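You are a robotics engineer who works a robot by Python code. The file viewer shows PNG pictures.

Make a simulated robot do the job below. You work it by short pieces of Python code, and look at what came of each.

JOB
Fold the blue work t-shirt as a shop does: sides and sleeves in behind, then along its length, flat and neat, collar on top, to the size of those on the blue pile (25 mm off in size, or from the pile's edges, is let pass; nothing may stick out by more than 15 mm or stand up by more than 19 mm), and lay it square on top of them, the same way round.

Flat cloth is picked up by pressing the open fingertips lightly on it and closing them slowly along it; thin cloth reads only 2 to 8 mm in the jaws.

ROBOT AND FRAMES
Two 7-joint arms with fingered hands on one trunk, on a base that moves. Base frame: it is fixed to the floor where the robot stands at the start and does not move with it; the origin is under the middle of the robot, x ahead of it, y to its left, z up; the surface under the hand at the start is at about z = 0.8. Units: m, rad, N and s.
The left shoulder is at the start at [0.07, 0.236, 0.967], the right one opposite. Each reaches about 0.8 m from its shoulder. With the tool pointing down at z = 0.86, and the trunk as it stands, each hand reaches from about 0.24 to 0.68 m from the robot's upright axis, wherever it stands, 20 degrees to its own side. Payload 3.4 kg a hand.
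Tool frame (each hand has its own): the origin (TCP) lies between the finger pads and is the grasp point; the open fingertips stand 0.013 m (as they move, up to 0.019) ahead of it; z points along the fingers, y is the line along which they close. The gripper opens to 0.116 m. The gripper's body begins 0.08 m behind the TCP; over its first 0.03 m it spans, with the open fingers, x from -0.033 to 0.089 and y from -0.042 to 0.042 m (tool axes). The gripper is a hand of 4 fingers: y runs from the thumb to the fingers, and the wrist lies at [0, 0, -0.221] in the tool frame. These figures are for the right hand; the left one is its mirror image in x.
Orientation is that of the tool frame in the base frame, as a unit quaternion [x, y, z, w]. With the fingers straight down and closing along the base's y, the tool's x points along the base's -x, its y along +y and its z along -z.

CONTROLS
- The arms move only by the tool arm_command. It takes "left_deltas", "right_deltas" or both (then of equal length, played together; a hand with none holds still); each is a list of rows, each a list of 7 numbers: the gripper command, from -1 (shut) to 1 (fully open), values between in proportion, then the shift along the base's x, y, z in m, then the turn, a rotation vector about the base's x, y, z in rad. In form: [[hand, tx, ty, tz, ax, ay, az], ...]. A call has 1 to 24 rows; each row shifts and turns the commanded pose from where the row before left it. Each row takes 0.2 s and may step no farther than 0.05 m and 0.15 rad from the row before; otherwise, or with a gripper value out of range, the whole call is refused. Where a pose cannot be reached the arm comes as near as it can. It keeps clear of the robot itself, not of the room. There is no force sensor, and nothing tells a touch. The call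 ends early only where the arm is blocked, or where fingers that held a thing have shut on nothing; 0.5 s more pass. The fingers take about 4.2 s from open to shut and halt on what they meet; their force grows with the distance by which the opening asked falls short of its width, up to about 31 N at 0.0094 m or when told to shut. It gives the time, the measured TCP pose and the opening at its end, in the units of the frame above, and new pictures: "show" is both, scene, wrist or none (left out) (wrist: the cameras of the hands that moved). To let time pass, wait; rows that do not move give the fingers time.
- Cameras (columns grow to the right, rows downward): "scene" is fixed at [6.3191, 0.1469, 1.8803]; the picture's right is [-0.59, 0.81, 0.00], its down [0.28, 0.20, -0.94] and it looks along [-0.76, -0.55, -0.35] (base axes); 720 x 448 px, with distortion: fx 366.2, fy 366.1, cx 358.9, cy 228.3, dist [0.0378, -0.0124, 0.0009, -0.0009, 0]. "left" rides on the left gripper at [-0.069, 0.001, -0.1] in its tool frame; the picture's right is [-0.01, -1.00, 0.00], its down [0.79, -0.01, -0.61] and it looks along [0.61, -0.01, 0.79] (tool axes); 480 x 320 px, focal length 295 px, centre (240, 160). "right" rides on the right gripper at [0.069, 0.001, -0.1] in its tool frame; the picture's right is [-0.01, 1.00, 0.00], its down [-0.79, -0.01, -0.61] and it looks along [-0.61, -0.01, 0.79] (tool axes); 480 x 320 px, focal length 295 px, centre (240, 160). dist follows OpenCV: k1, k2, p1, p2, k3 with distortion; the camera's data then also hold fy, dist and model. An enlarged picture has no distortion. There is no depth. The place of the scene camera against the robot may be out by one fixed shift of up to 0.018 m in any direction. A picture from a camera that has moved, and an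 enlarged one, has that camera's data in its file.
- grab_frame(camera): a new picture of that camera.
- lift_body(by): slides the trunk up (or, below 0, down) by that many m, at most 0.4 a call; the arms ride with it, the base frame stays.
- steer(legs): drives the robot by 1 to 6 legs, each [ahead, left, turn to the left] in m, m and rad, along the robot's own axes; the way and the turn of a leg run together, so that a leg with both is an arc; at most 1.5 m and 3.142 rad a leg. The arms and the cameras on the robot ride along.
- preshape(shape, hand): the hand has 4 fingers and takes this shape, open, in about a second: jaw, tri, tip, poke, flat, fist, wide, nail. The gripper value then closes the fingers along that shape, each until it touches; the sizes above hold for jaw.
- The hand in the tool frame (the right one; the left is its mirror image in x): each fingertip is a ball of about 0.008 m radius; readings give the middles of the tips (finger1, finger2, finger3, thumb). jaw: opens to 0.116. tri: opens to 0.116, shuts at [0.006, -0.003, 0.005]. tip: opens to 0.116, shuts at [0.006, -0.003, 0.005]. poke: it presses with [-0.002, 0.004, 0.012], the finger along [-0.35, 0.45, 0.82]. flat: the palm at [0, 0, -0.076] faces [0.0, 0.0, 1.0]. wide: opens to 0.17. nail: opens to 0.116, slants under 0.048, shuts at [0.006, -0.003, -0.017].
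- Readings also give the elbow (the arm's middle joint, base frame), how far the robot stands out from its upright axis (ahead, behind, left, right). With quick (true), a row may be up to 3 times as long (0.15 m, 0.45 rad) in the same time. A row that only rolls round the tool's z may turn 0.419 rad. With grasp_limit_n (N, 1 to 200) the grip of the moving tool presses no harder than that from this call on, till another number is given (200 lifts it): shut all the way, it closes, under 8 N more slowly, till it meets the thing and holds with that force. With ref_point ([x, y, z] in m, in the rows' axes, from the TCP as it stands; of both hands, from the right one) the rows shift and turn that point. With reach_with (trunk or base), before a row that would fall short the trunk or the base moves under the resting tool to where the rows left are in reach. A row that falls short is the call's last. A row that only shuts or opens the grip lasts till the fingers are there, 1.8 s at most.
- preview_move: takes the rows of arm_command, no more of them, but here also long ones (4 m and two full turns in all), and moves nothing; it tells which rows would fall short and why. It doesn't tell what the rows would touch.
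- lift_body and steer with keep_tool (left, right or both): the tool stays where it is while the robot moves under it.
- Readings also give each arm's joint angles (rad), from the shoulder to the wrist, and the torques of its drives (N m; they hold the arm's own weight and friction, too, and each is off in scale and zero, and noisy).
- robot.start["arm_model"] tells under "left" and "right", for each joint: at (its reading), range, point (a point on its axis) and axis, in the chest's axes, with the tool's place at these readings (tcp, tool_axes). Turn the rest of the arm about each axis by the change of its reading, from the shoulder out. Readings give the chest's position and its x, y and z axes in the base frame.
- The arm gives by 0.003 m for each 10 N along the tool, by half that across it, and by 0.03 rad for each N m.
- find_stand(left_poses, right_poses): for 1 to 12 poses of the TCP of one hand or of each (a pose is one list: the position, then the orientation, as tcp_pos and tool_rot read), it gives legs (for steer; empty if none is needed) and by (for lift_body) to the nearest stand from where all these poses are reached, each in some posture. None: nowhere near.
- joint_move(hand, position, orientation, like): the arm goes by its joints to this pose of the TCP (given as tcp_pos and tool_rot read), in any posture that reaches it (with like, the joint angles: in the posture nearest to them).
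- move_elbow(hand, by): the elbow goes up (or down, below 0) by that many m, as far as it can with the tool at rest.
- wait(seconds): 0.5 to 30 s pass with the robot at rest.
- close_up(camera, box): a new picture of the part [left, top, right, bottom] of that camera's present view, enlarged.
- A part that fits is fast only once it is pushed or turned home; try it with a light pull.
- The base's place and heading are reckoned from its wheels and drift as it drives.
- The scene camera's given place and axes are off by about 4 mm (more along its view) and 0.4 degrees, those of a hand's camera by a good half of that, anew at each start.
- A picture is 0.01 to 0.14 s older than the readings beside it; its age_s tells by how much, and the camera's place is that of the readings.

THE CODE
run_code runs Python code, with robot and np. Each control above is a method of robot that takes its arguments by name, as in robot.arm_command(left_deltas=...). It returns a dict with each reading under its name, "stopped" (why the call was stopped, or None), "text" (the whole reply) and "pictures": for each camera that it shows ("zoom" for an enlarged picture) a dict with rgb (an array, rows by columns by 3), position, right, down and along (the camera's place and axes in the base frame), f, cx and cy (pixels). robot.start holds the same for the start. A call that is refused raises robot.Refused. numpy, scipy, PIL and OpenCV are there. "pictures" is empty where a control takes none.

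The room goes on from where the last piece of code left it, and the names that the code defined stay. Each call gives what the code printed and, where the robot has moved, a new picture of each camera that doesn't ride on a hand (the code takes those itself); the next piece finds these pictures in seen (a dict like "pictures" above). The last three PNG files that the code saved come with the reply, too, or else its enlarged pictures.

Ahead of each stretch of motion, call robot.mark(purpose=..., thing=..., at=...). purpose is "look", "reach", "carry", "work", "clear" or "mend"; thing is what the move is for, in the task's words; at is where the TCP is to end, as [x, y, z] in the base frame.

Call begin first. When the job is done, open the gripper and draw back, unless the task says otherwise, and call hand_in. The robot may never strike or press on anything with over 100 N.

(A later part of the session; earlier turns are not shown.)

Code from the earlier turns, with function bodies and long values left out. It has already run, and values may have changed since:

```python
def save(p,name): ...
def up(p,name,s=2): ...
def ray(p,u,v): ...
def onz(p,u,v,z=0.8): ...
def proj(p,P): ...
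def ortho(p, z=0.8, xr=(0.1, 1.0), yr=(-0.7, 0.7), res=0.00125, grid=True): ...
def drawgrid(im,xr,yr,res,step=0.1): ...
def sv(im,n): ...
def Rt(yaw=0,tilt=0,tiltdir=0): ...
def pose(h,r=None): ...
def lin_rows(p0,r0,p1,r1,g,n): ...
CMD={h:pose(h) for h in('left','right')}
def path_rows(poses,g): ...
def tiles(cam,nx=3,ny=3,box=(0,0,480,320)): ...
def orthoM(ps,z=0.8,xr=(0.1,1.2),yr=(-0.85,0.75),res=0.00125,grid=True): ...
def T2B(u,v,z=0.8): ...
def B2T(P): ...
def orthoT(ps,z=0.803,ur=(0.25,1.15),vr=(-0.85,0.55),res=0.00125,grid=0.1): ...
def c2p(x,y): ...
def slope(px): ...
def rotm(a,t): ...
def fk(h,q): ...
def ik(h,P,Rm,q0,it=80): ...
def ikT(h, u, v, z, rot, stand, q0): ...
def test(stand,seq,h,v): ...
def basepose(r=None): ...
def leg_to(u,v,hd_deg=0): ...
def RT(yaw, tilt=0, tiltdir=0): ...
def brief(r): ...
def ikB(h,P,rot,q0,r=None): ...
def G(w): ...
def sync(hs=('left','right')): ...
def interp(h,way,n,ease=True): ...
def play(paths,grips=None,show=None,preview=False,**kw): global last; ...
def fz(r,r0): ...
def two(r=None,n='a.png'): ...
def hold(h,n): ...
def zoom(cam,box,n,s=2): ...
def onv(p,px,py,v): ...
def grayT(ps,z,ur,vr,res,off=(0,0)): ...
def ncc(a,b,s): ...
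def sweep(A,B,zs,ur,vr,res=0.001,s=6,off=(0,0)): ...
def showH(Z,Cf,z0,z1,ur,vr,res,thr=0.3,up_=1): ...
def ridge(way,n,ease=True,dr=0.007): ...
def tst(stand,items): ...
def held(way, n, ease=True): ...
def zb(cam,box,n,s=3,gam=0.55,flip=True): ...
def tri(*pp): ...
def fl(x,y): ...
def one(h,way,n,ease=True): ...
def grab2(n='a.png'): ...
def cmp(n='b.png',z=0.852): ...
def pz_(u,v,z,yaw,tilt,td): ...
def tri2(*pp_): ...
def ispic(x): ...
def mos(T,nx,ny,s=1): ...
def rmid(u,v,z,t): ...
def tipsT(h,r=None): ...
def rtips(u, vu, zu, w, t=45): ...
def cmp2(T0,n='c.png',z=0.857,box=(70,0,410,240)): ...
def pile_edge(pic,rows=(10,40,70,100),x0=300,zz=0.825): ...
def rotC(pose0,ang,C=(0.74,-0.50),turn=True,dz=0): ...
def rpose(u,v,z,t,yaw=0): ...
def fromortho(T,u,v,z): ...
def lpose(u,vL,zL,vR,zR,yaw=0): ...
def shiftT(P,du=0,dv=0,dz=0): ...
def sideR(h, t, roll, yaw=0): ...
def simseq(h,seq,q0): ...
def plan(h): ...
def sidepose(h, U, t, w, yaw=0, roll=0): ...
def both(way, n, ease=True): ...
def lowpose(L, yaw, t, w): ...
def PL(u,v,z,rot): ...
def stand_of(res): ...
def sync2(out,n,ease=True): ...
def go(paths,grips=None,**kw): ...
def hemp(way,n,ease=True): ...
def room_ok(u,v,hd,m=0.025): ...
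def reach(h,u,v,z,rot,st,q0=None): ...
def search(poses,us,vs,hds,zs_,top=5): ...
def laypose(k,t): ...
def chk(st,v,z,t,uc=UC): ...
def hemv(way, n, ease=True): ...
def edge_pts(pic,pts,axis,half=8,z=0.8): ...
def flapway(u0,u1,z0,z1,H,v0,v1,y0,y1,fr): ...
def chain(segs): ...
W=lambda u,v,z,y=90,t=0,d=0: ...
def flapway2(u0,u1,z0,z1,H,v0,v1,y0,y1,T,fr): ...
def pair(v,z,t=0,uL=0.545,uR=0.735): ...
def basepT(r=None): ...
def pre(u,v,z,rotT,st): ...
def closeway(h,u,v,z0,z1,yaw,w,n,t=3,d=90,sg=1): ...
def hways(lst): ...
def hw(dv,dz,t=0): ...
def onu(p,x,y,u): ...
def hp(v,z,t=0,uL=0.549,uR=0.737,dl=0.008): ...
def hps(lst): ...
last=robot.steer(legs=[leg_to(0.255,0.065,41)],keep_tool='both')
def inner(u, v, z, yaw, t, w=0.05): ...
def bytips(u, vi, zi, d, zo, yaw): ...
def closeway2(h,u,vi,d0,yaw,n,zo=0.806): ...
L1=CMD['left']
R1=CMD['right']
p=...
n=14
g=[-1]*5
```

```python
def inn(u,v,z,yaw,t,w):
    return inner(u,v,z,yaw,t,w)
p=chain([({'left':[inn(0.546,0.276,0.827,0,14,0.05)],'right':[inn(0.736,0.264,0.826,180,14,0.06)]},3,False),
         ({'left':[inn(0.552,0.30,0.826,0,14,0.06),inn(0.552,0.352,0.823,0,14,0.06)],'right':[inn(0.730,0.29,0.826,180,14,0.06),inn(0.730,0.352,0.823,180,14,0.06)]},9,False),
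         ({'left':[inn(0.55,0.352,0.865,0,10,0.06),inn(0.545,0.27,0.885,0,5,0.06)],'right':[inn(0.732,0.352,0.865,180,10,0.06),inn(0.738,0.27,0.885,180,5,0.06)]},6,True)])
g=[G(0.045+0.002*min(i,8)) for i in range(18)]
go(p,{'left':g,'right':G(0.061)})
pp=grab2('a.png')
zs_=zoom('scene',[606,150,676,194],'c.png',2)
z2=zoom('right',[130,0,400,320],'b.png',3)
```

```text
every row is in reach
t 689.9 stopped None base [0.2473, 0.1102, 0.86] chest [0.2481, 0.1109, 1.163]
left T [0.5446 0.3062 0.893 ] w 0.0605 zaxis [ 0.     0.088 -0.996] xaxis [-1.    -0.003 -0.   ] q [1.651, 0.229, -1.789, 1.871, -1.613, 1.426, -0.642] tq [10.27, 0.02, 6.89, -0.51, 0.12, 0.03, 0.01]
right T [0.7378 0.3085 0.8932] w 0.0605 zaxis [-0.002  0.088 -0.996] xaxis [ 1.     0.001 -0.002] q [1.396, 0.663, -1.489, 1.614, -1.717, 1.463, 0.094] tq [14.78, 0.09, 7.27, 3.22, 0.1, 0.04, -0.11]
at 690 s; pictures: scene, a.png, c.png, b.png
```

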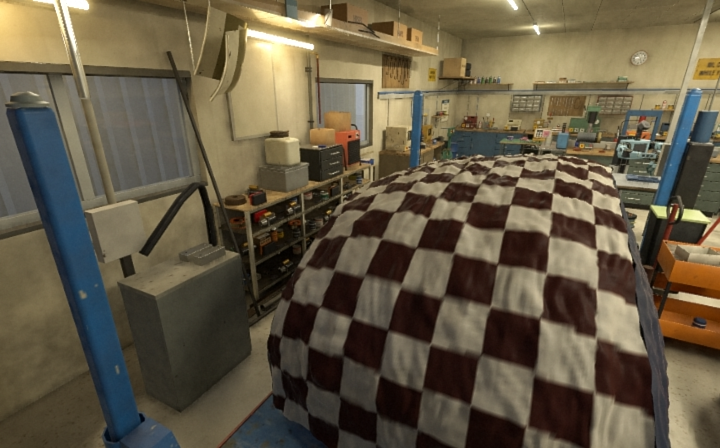

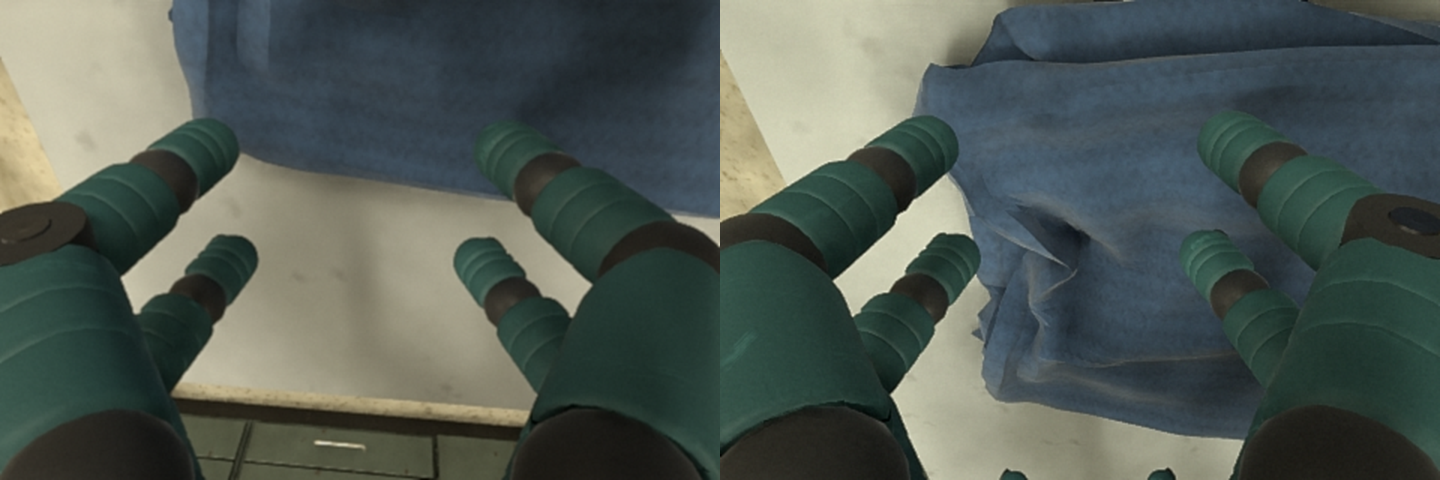

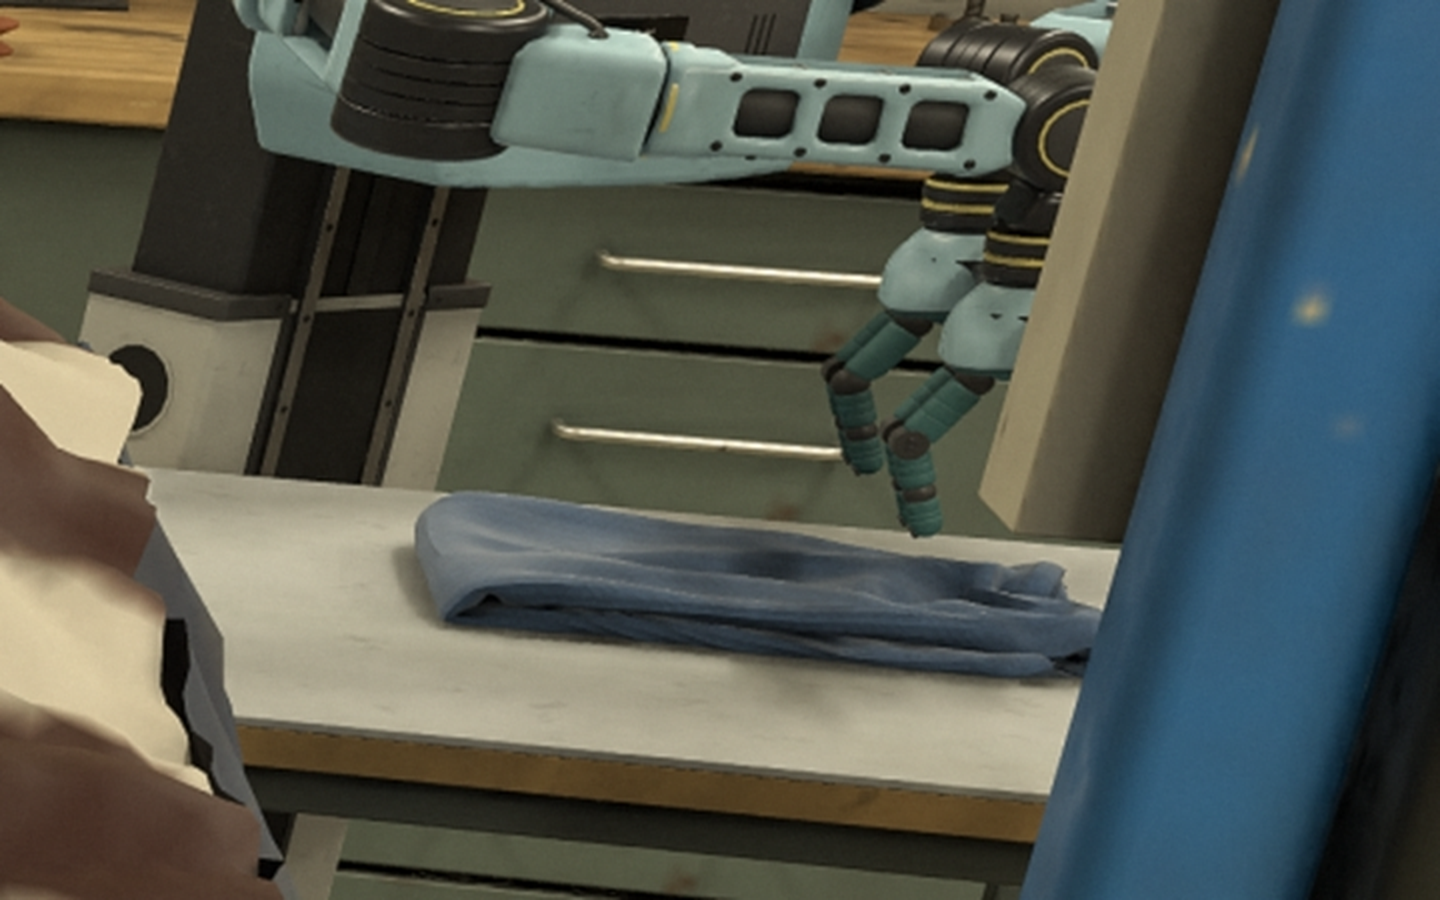

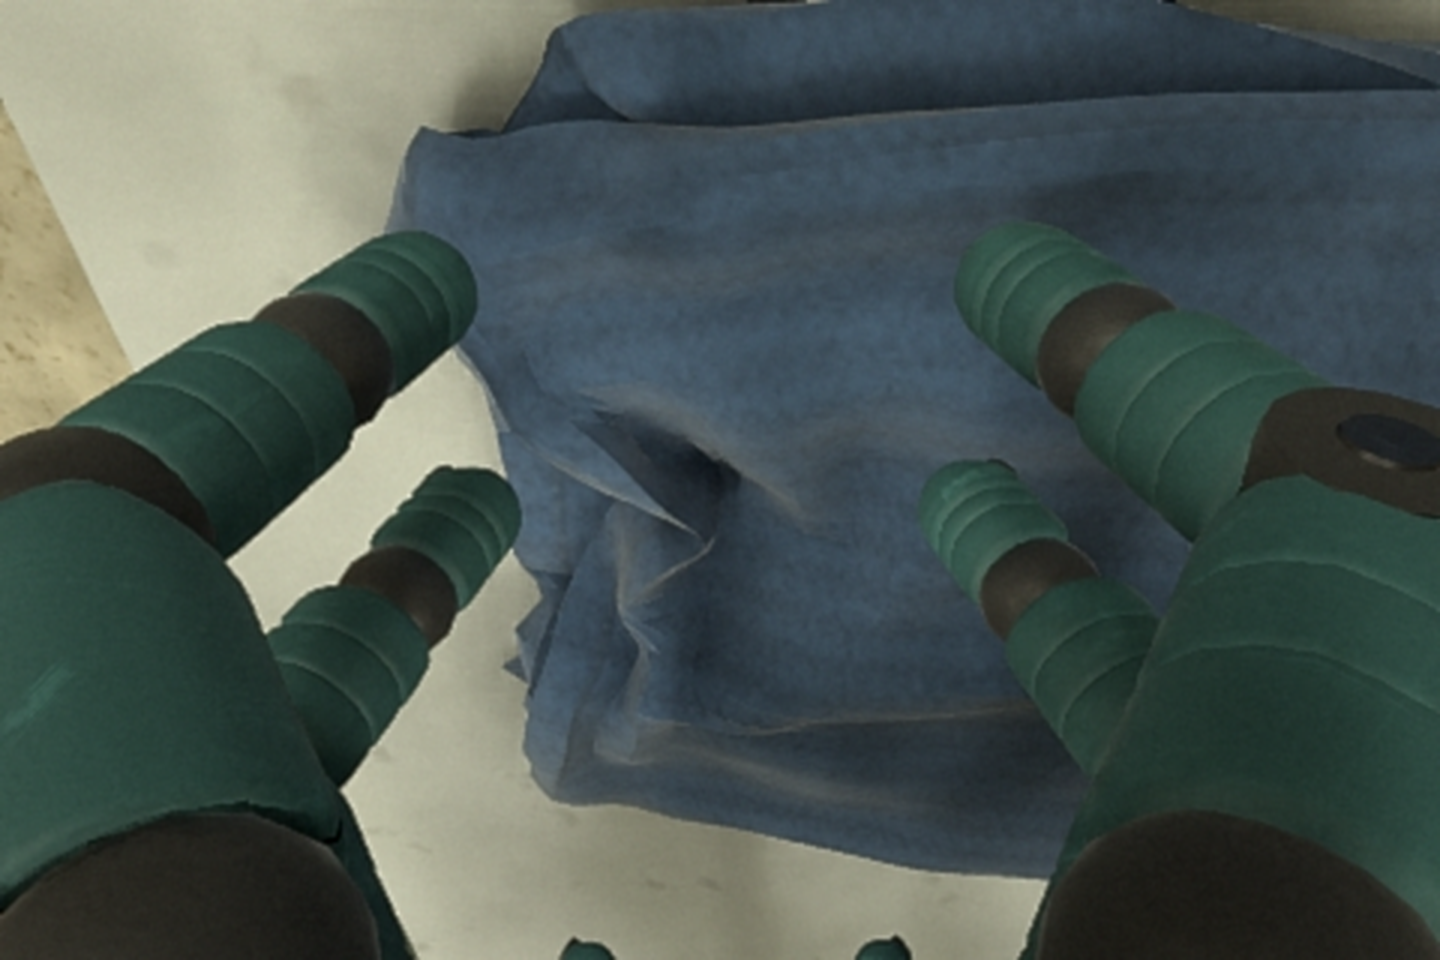

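```python
B1=tiles('right',3,3); A1=tiles('left',3,3)
ur=(0.47,0.80);vr=(0.17,0.42)
sv(np.hstack([orthoT(A1,0.815,ur,vr,0.000333,0.025),orthoT(B1,0.815,ur,vr,0.000333,0.025)]),'b.png')
for n_,x,y,u in(('far sh',1050,672,0.775),('fold far',443,618,0.77),('fold near?',416,530,0.54),('near hem',1063,570,0.53)):
    print(n_,onu(zs_,x/2,y/2,u))
z1=zoom('left',[90,0,300,140],'a.png')
z3=zoom('scene',[640,172,664,187],'c.png',2)
```

```text
far sh [0.775 0.367 0.849]
fold far [0.77  0.072 0.849]
fold near? [0.54  0.08  0.859]
near hem [0.53  0.408 0.866]
at 690 s; pictures: b.png, a.png, c.png
```

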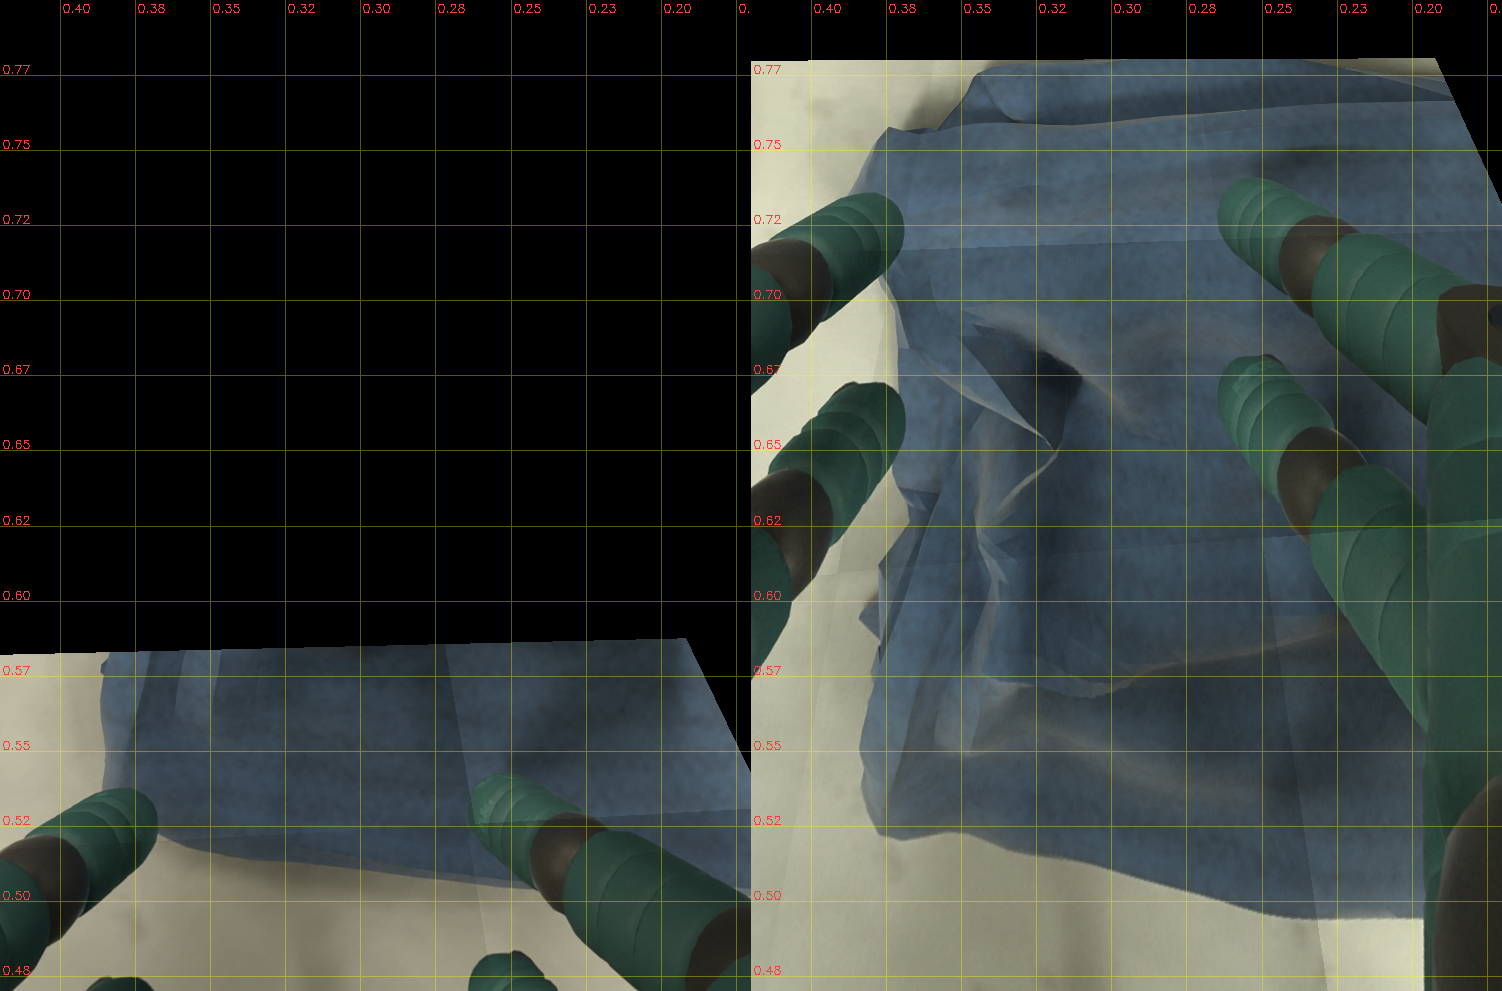

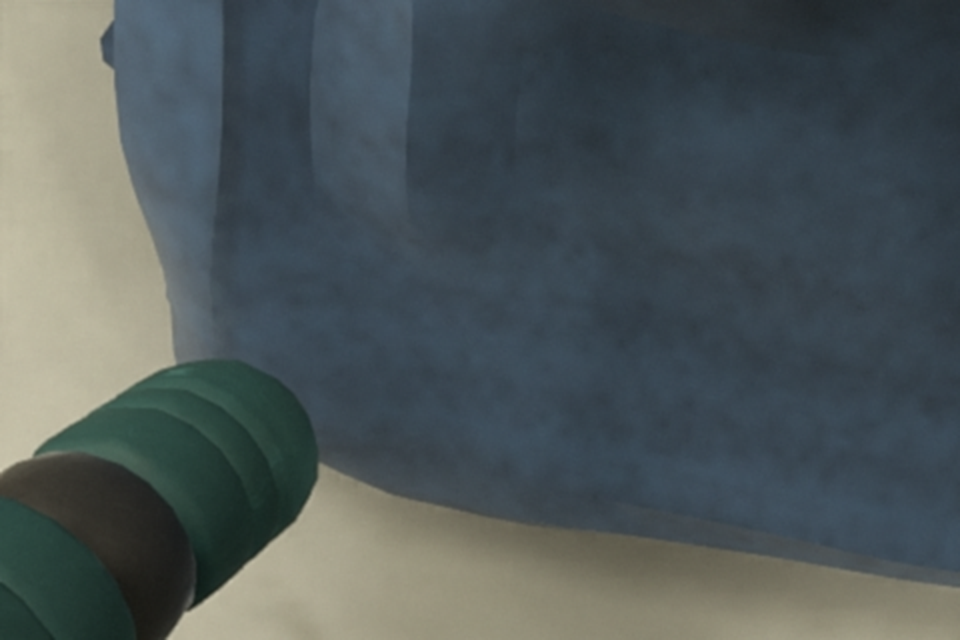

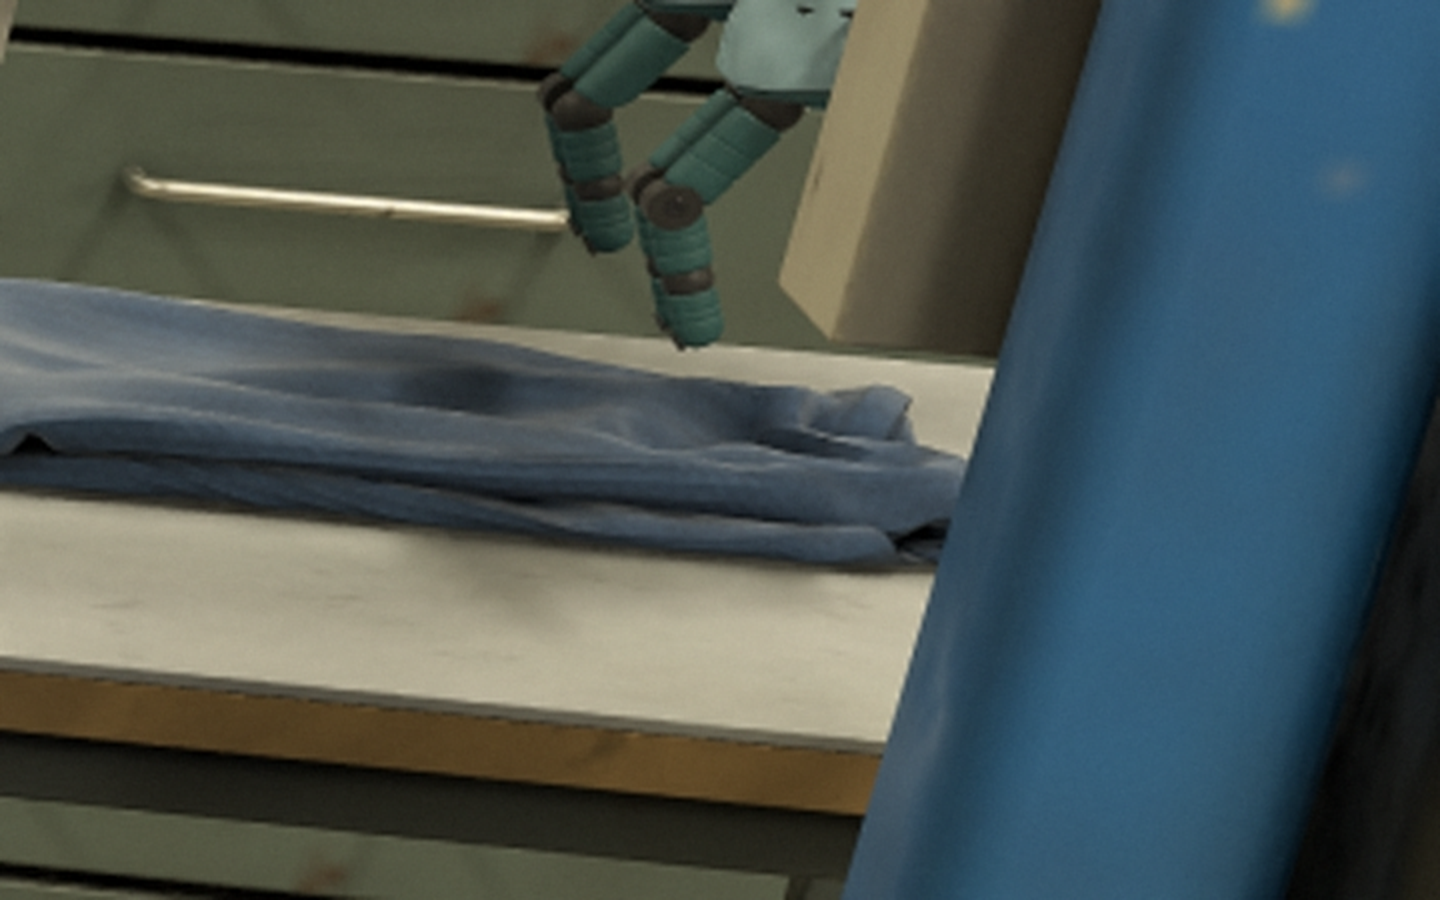

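```python
st=basepT()+(1.163,)
for v,z,t in((0.30,0.885,-10),(0.2,0.985,-15),(0.1,1.06,-20),(0.03,1.07,-25),(0.0,1.05,-28),(-0.02,1.04,-30)):
    out=[]
    for h,u,vv,zz,rot in pair(v,z,t,0.54,0.745):
        r=reach(h,u,vv,zz,rot,st); out.append('--' if r is None else '%.2f/%.2f'%(r[1],r[2]))
    print(v,z,t,out)
robot.mark(purpose='mend',thing='blue work t-shirt (hem half laid anew, short of the shoulders)',at=list(T2B(0.735,0.36,0.819)))
r0=last
p=chain([({'left':[bytips(0.548,0.334,0.85,0.062,0.846,0)],'right':[bytips(0.735,0.334,0.85,0.062,0.846,180)]},4,True),
         ({'left':[bytips(0.548,0.334,0.8175,0.062,0.8115,0)],'right':[bytips(0.735,0.334,0.8175,0.062,0.8115,180)]},4,True)])
go(p,{'left':G(0.046),'right':G(0.046)})
print(fz(last,r0)); print(tipsT('left'));print(tipsT('right'))
pp=grab2('a.png')
```

```text
0.3 0.885 -10 ['0.65/0.39', '0.48/0.49']
0.2 0.985 -15 ['0.58/0.39', '0.30/0.42']
0.1 1.06 -20 ['0.35/0.42', '0.07/0.38']
0.03 1.07 -25 ['--', '--']
0.0 1.05 -28 ['--', '--']
-0.02 1.04 -30 ['--', '--']
every row is in reach
t 692.9 stopped None base [0.2473, 0.1102, 0.86] chest [0.2474, 0.112, 1.163]
left T [0.5468 0.3651 0.8199] w 0.0464 zaxis [-0.003 -0.098 -0.995] xaxis [-1.    -0.003  0.003] q [1.477, 0.419, -1.838, 1.737, -1.628, 1.23, -0.963] tq [11.09, 0.01, 5.83, 0.01, 0.15, 0.05, -0.04]
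right T [0.7351 0.3658 0.8194] w 0.0461 zaxis [-0.001 -0.096 -0.995] xaxis [ 1.     0.001 -0.001] q [1.335, 0.237, -1.581, 1.026, -1.742, 1.489, -0.049] tq [15.64, -0.4, 5.44, 2.71, -0.05, 0.26, -0.1]
{'left': 0.2, 'right': 0.2}
[[0.5651 0.3961 0.8114]
 [0.5275 0.3954 0.8124]
 [0.5278 0.3341 0.8175]
 [0.5652 0.3335 0.8179]]
[[0.7543 0.3338 0.8175]
 [0.7155 0.3348 0.8177]
 [0.7166 0.3956 0.8116]
 [0.7525 0.3958 0.8115]]
at 693 s; pictures: scene, a.png
```

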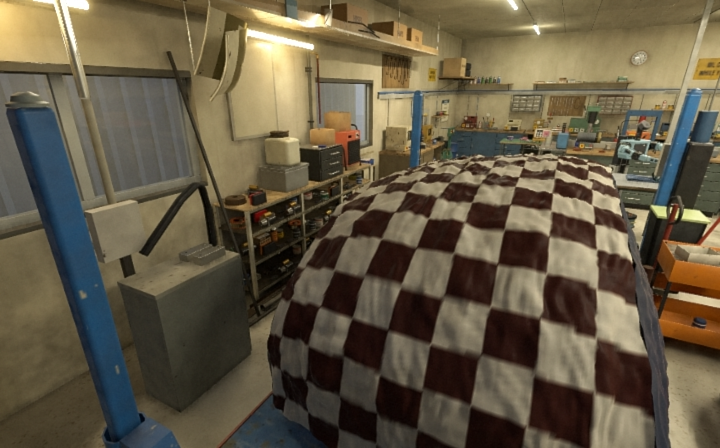

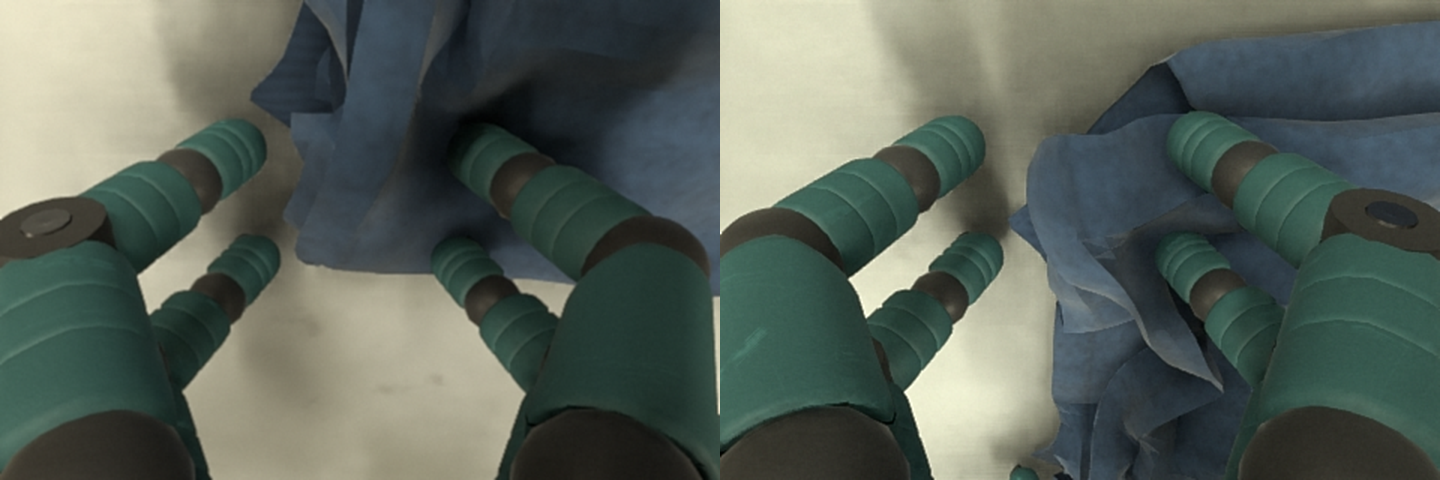

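```python
n=11
def closeway3(h,u,vi,d0,yaw,n,zi,zo):
    out=[CMD[h]]
    for i in range(1,n+1):
        d=max(0.023,d0-0.0055*max(0,i-1.5))
        out.append(bytips(u,vi,zi,d,zo,yaw))
    g=[G(max(0,d0-0.016-0.0055*i)) for i in range(1,n+1)]
    return out,g
pl,gl=closeway3('left',0.548,0.333,0.062,0,n,0.8155,0.8100)
pr,gr=closeway3('right',0.735,0.333,0.062,180,n,0.8155,0.8100)
if go({'left':pl,'right':pr},{'left':gl,'right':gr}):
    p=sync2(hps([(0.325,0.86,-12,0.546,0.737,0),(0.285,0.905,-12,0.542,0.741,0)]),5)
    go(p)
pp=grab2('a.png')
zs_=zoom('scene',[606,150,676,194],'c.png',2)
```

```text
every row is in reach
t 695.6 stopped None base [0.2473, 0.1102, 0.86] chest [0.2471, 0.112, 1.163]
left T [0.5469 0.3449 0.8184] w 0.0169 zaxis [ 0.001 -0.178 -0.984] xaxis [-1.     0.001 -0.002] q [1.442, 0.421, -1.812, 1.737, -1.59, 1.197, -0.983] tq [10.34, -0.82, 6.41, 0.08, 0.28, -0.14, -0.05]
right T [0.7348 0.3464 0.8192] w 0.0166 zaxis [-0.    -0.18  -0.984] xaxis [ 1.     0.001 -0.001] q [1.34, 0.237, -1.602, 1.025, -1.73, 1.56, -0.052] tq [14.68, -0.23, 4.83, 2.68, -0.06, 0.41, -0.08]
every row is in reach
t 697.2 stopped None base [0.2473, 0.1102, 0.86] chest [0.2477, 0.1118, 1.164]
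left T [0.5414 0.2845 0.9049] w 0.0169 zaxis [-0.003 -0.207 -0.978] xaxis [-1.     0.001  0.002] q [1.574, 0.363, -1.7, 1.883, -1.461, 1.3, -0.794] tq [10.5, -0.5, 7.21, -0.3, 0.3, -0.08, -0.05]
right T [0.7413 0.2852 0.9052] w 0.0162 zaxis [ 0.002 -0.206 -0.979] xaxis [1.    0.003 0.001] q [1.48, 0.513, -1.567, 1.424, -1.635, 1.724, 0.056] tq [14.77, -0.88, 7.11, 2.0, 0.09, 0.43, -0.1]
at 698 s; pictures: scene, a.png, c.png
```

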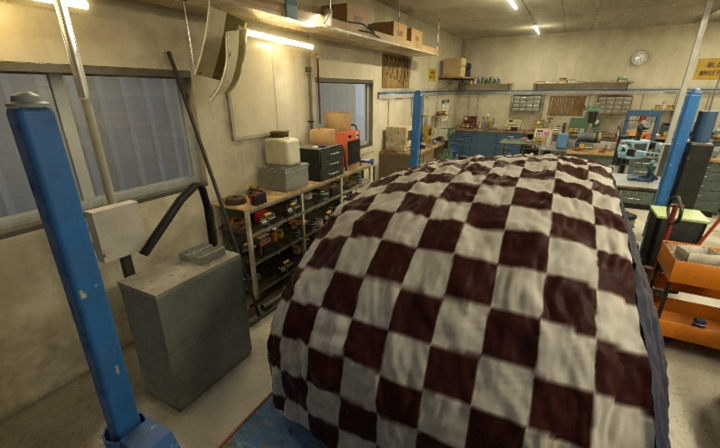

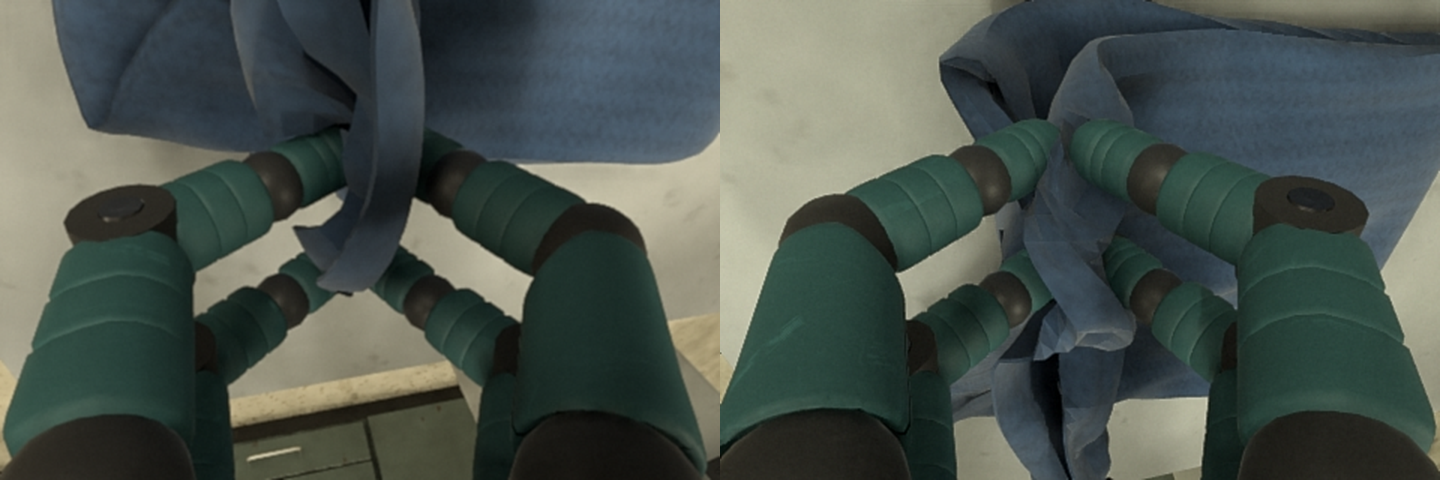

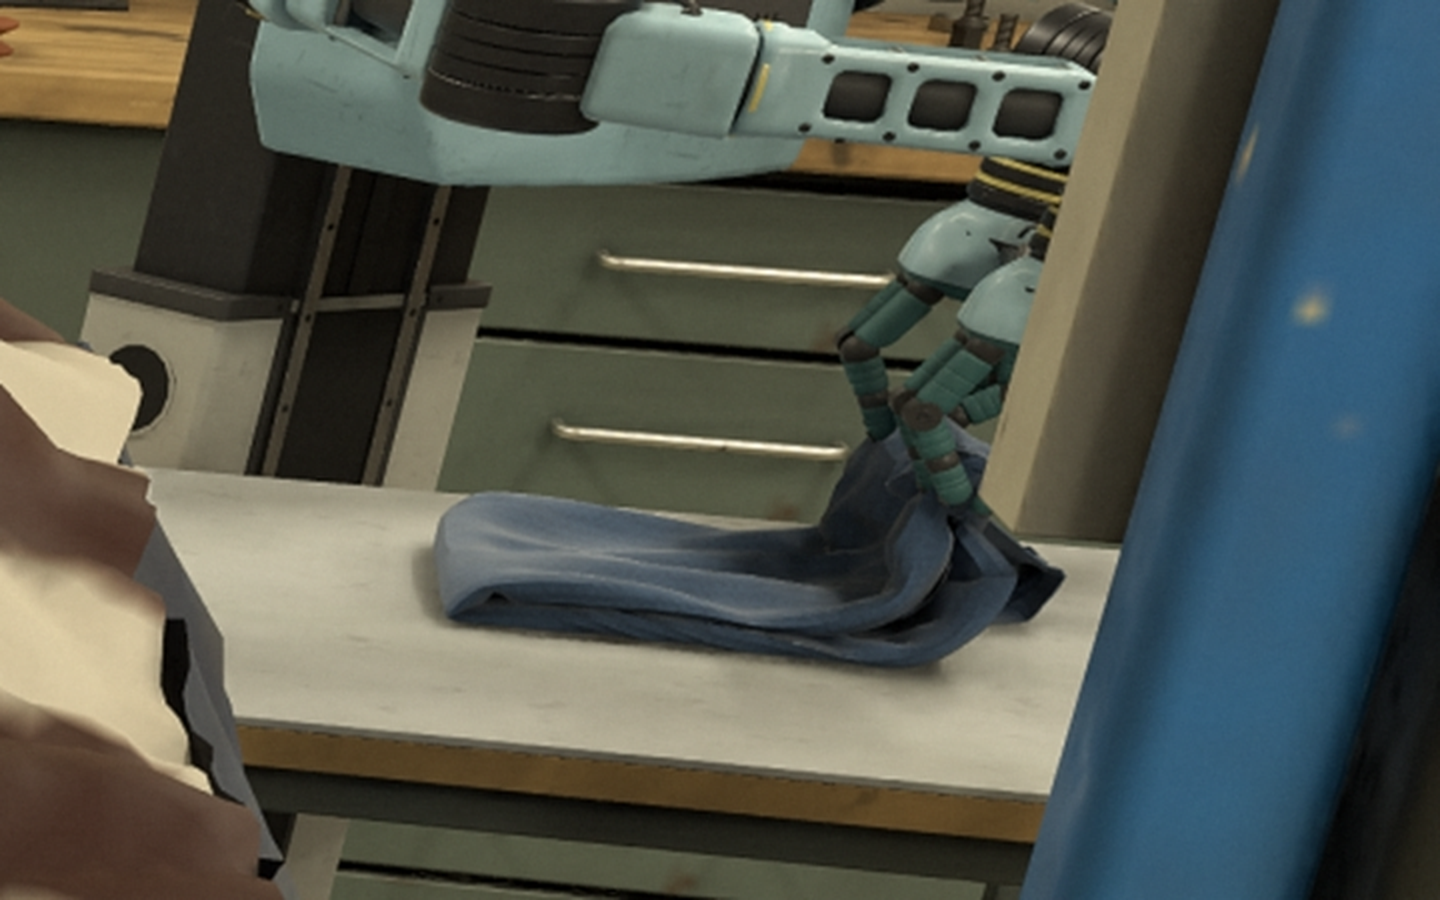

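```python
z1=zoom('left',[20,0,340,240],'a.png')
z2=zoom('right',[120,0,400,320],'b.png',3)
z3=zoom('scene',[636,164,666,186],'c.png',2)
```

```text
at 702 s; pictures: a.png, b.png, c.png
```

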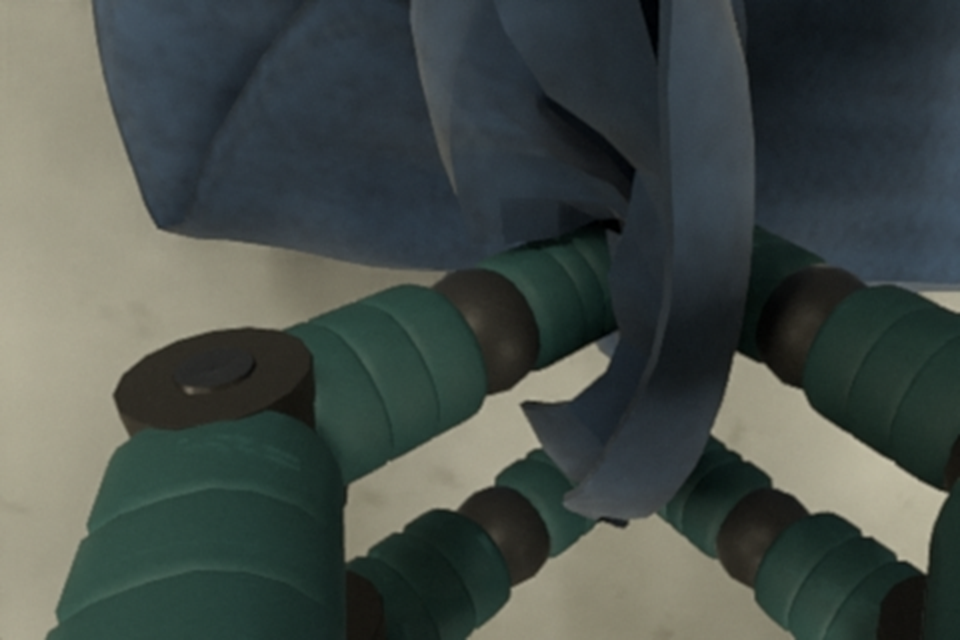

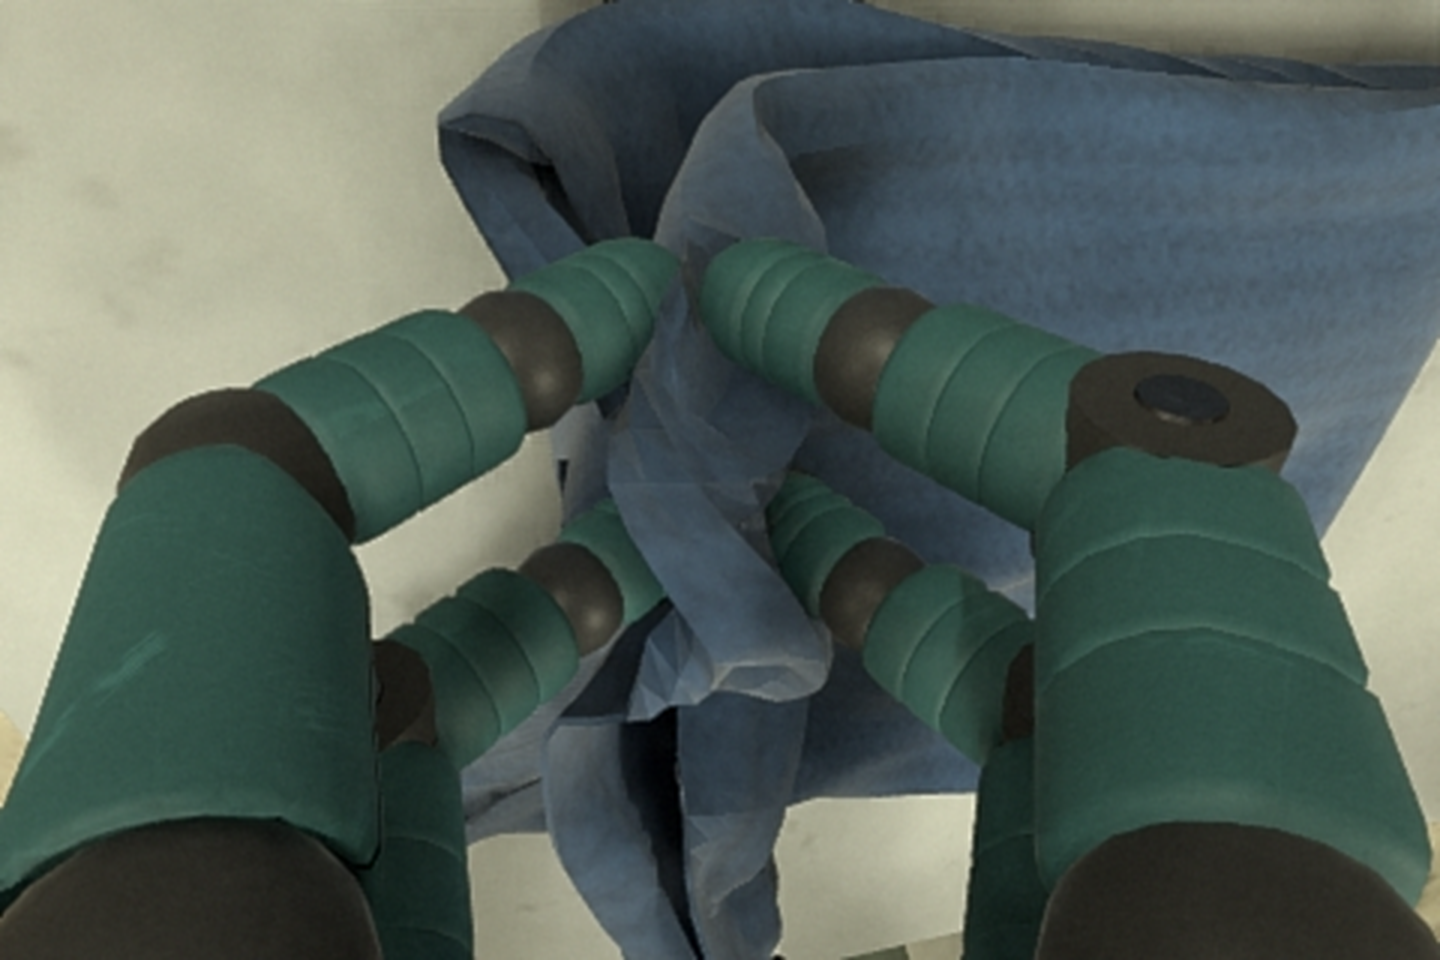

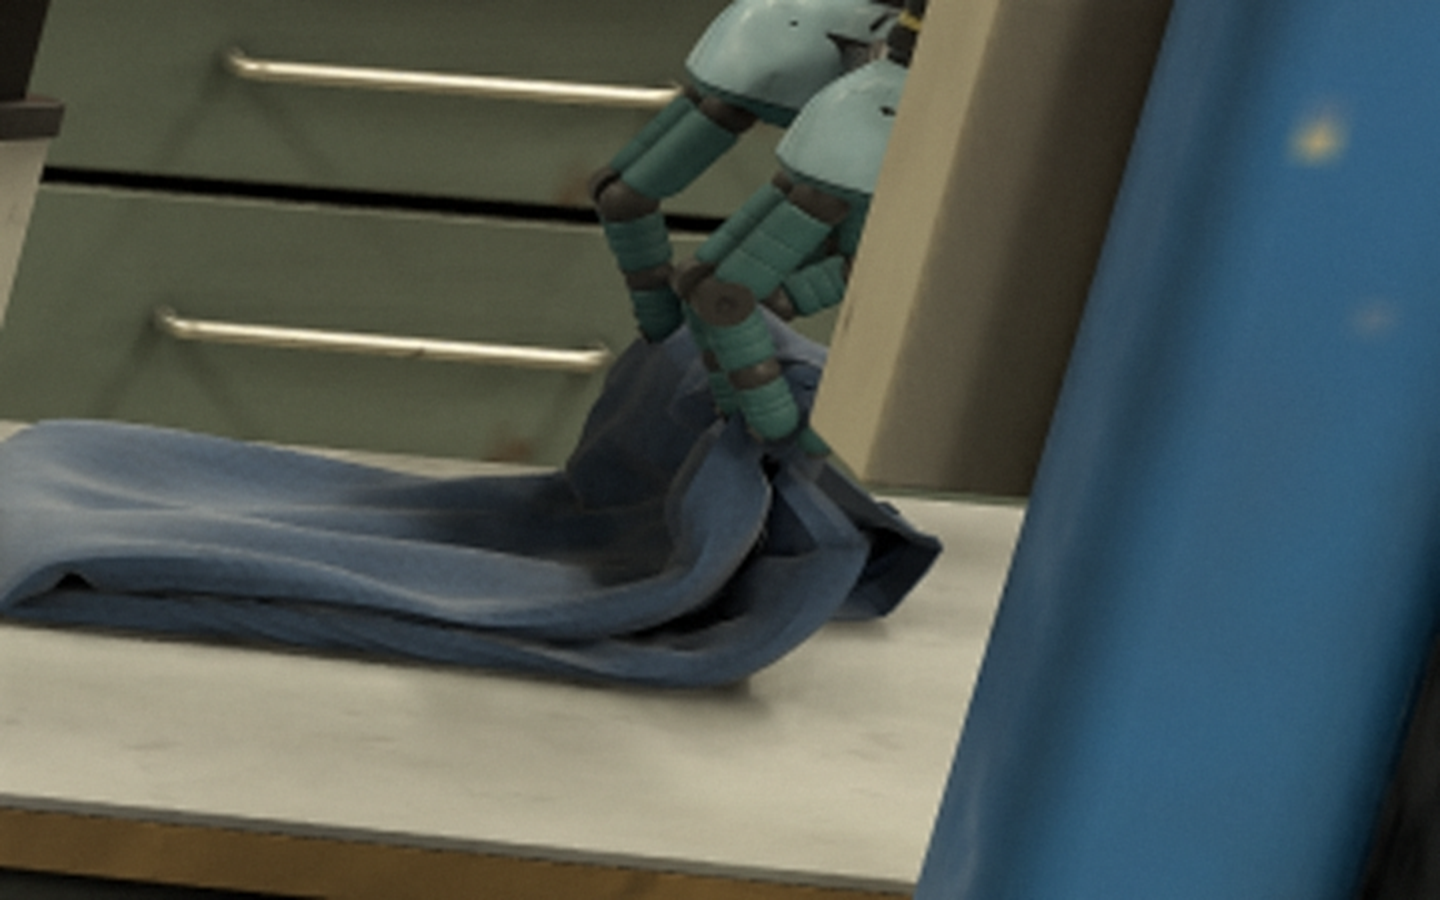

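```python
p=sync2(hps([(0.315,0.868,-12,0.542,0.739,-0.005),(0.328,0.842,-10,0.542,0.737,-0.012)]),4)
for h in p: p[h]+= [p[h][-1]]*7
go(p,{'right':[-1]*3+[G(0.02+0.003*i) for i in range(8)]})
pp=grab2('a.png')
z2=zoom('right',[120,0,400,320],'b.png',3)
z3=zoom('scene',[636,164,666,186],'c.png',2)
```

```text
every row is in reach
t 707.0 stopped None base [0.2473, 0.1102, 0.86] chest [0.2477, 0.1119, 1.1639]
left T [0.5416 0.3152 0.842 ] w 0.0166 zaxis [-0.    -0.172 -0.985] xaxis [-1.     0.001 -0.   ] q [1.484, 0.387, -1.798, 1.819, -1.583, 1.227, -0.869] tq [10.86, -0.02, 6.48, 0.19, 0.21, -0.14, -0.02]
right T [0.7376 0.3278 0.8425] w 0.0389 zaxis [ 0.    -0.174 -0.985] xaxis [ 1.     0.003 -0.   ] q [1.384, 0.344, -1.606, 1.185, -1.702, 1.587, -0.002] tq [15.82, -0.76, 6.36, 2.7, 0.0, 0.29, -0.1]
at 707 s; pictures: scene, a.png, b.png, c.png
```

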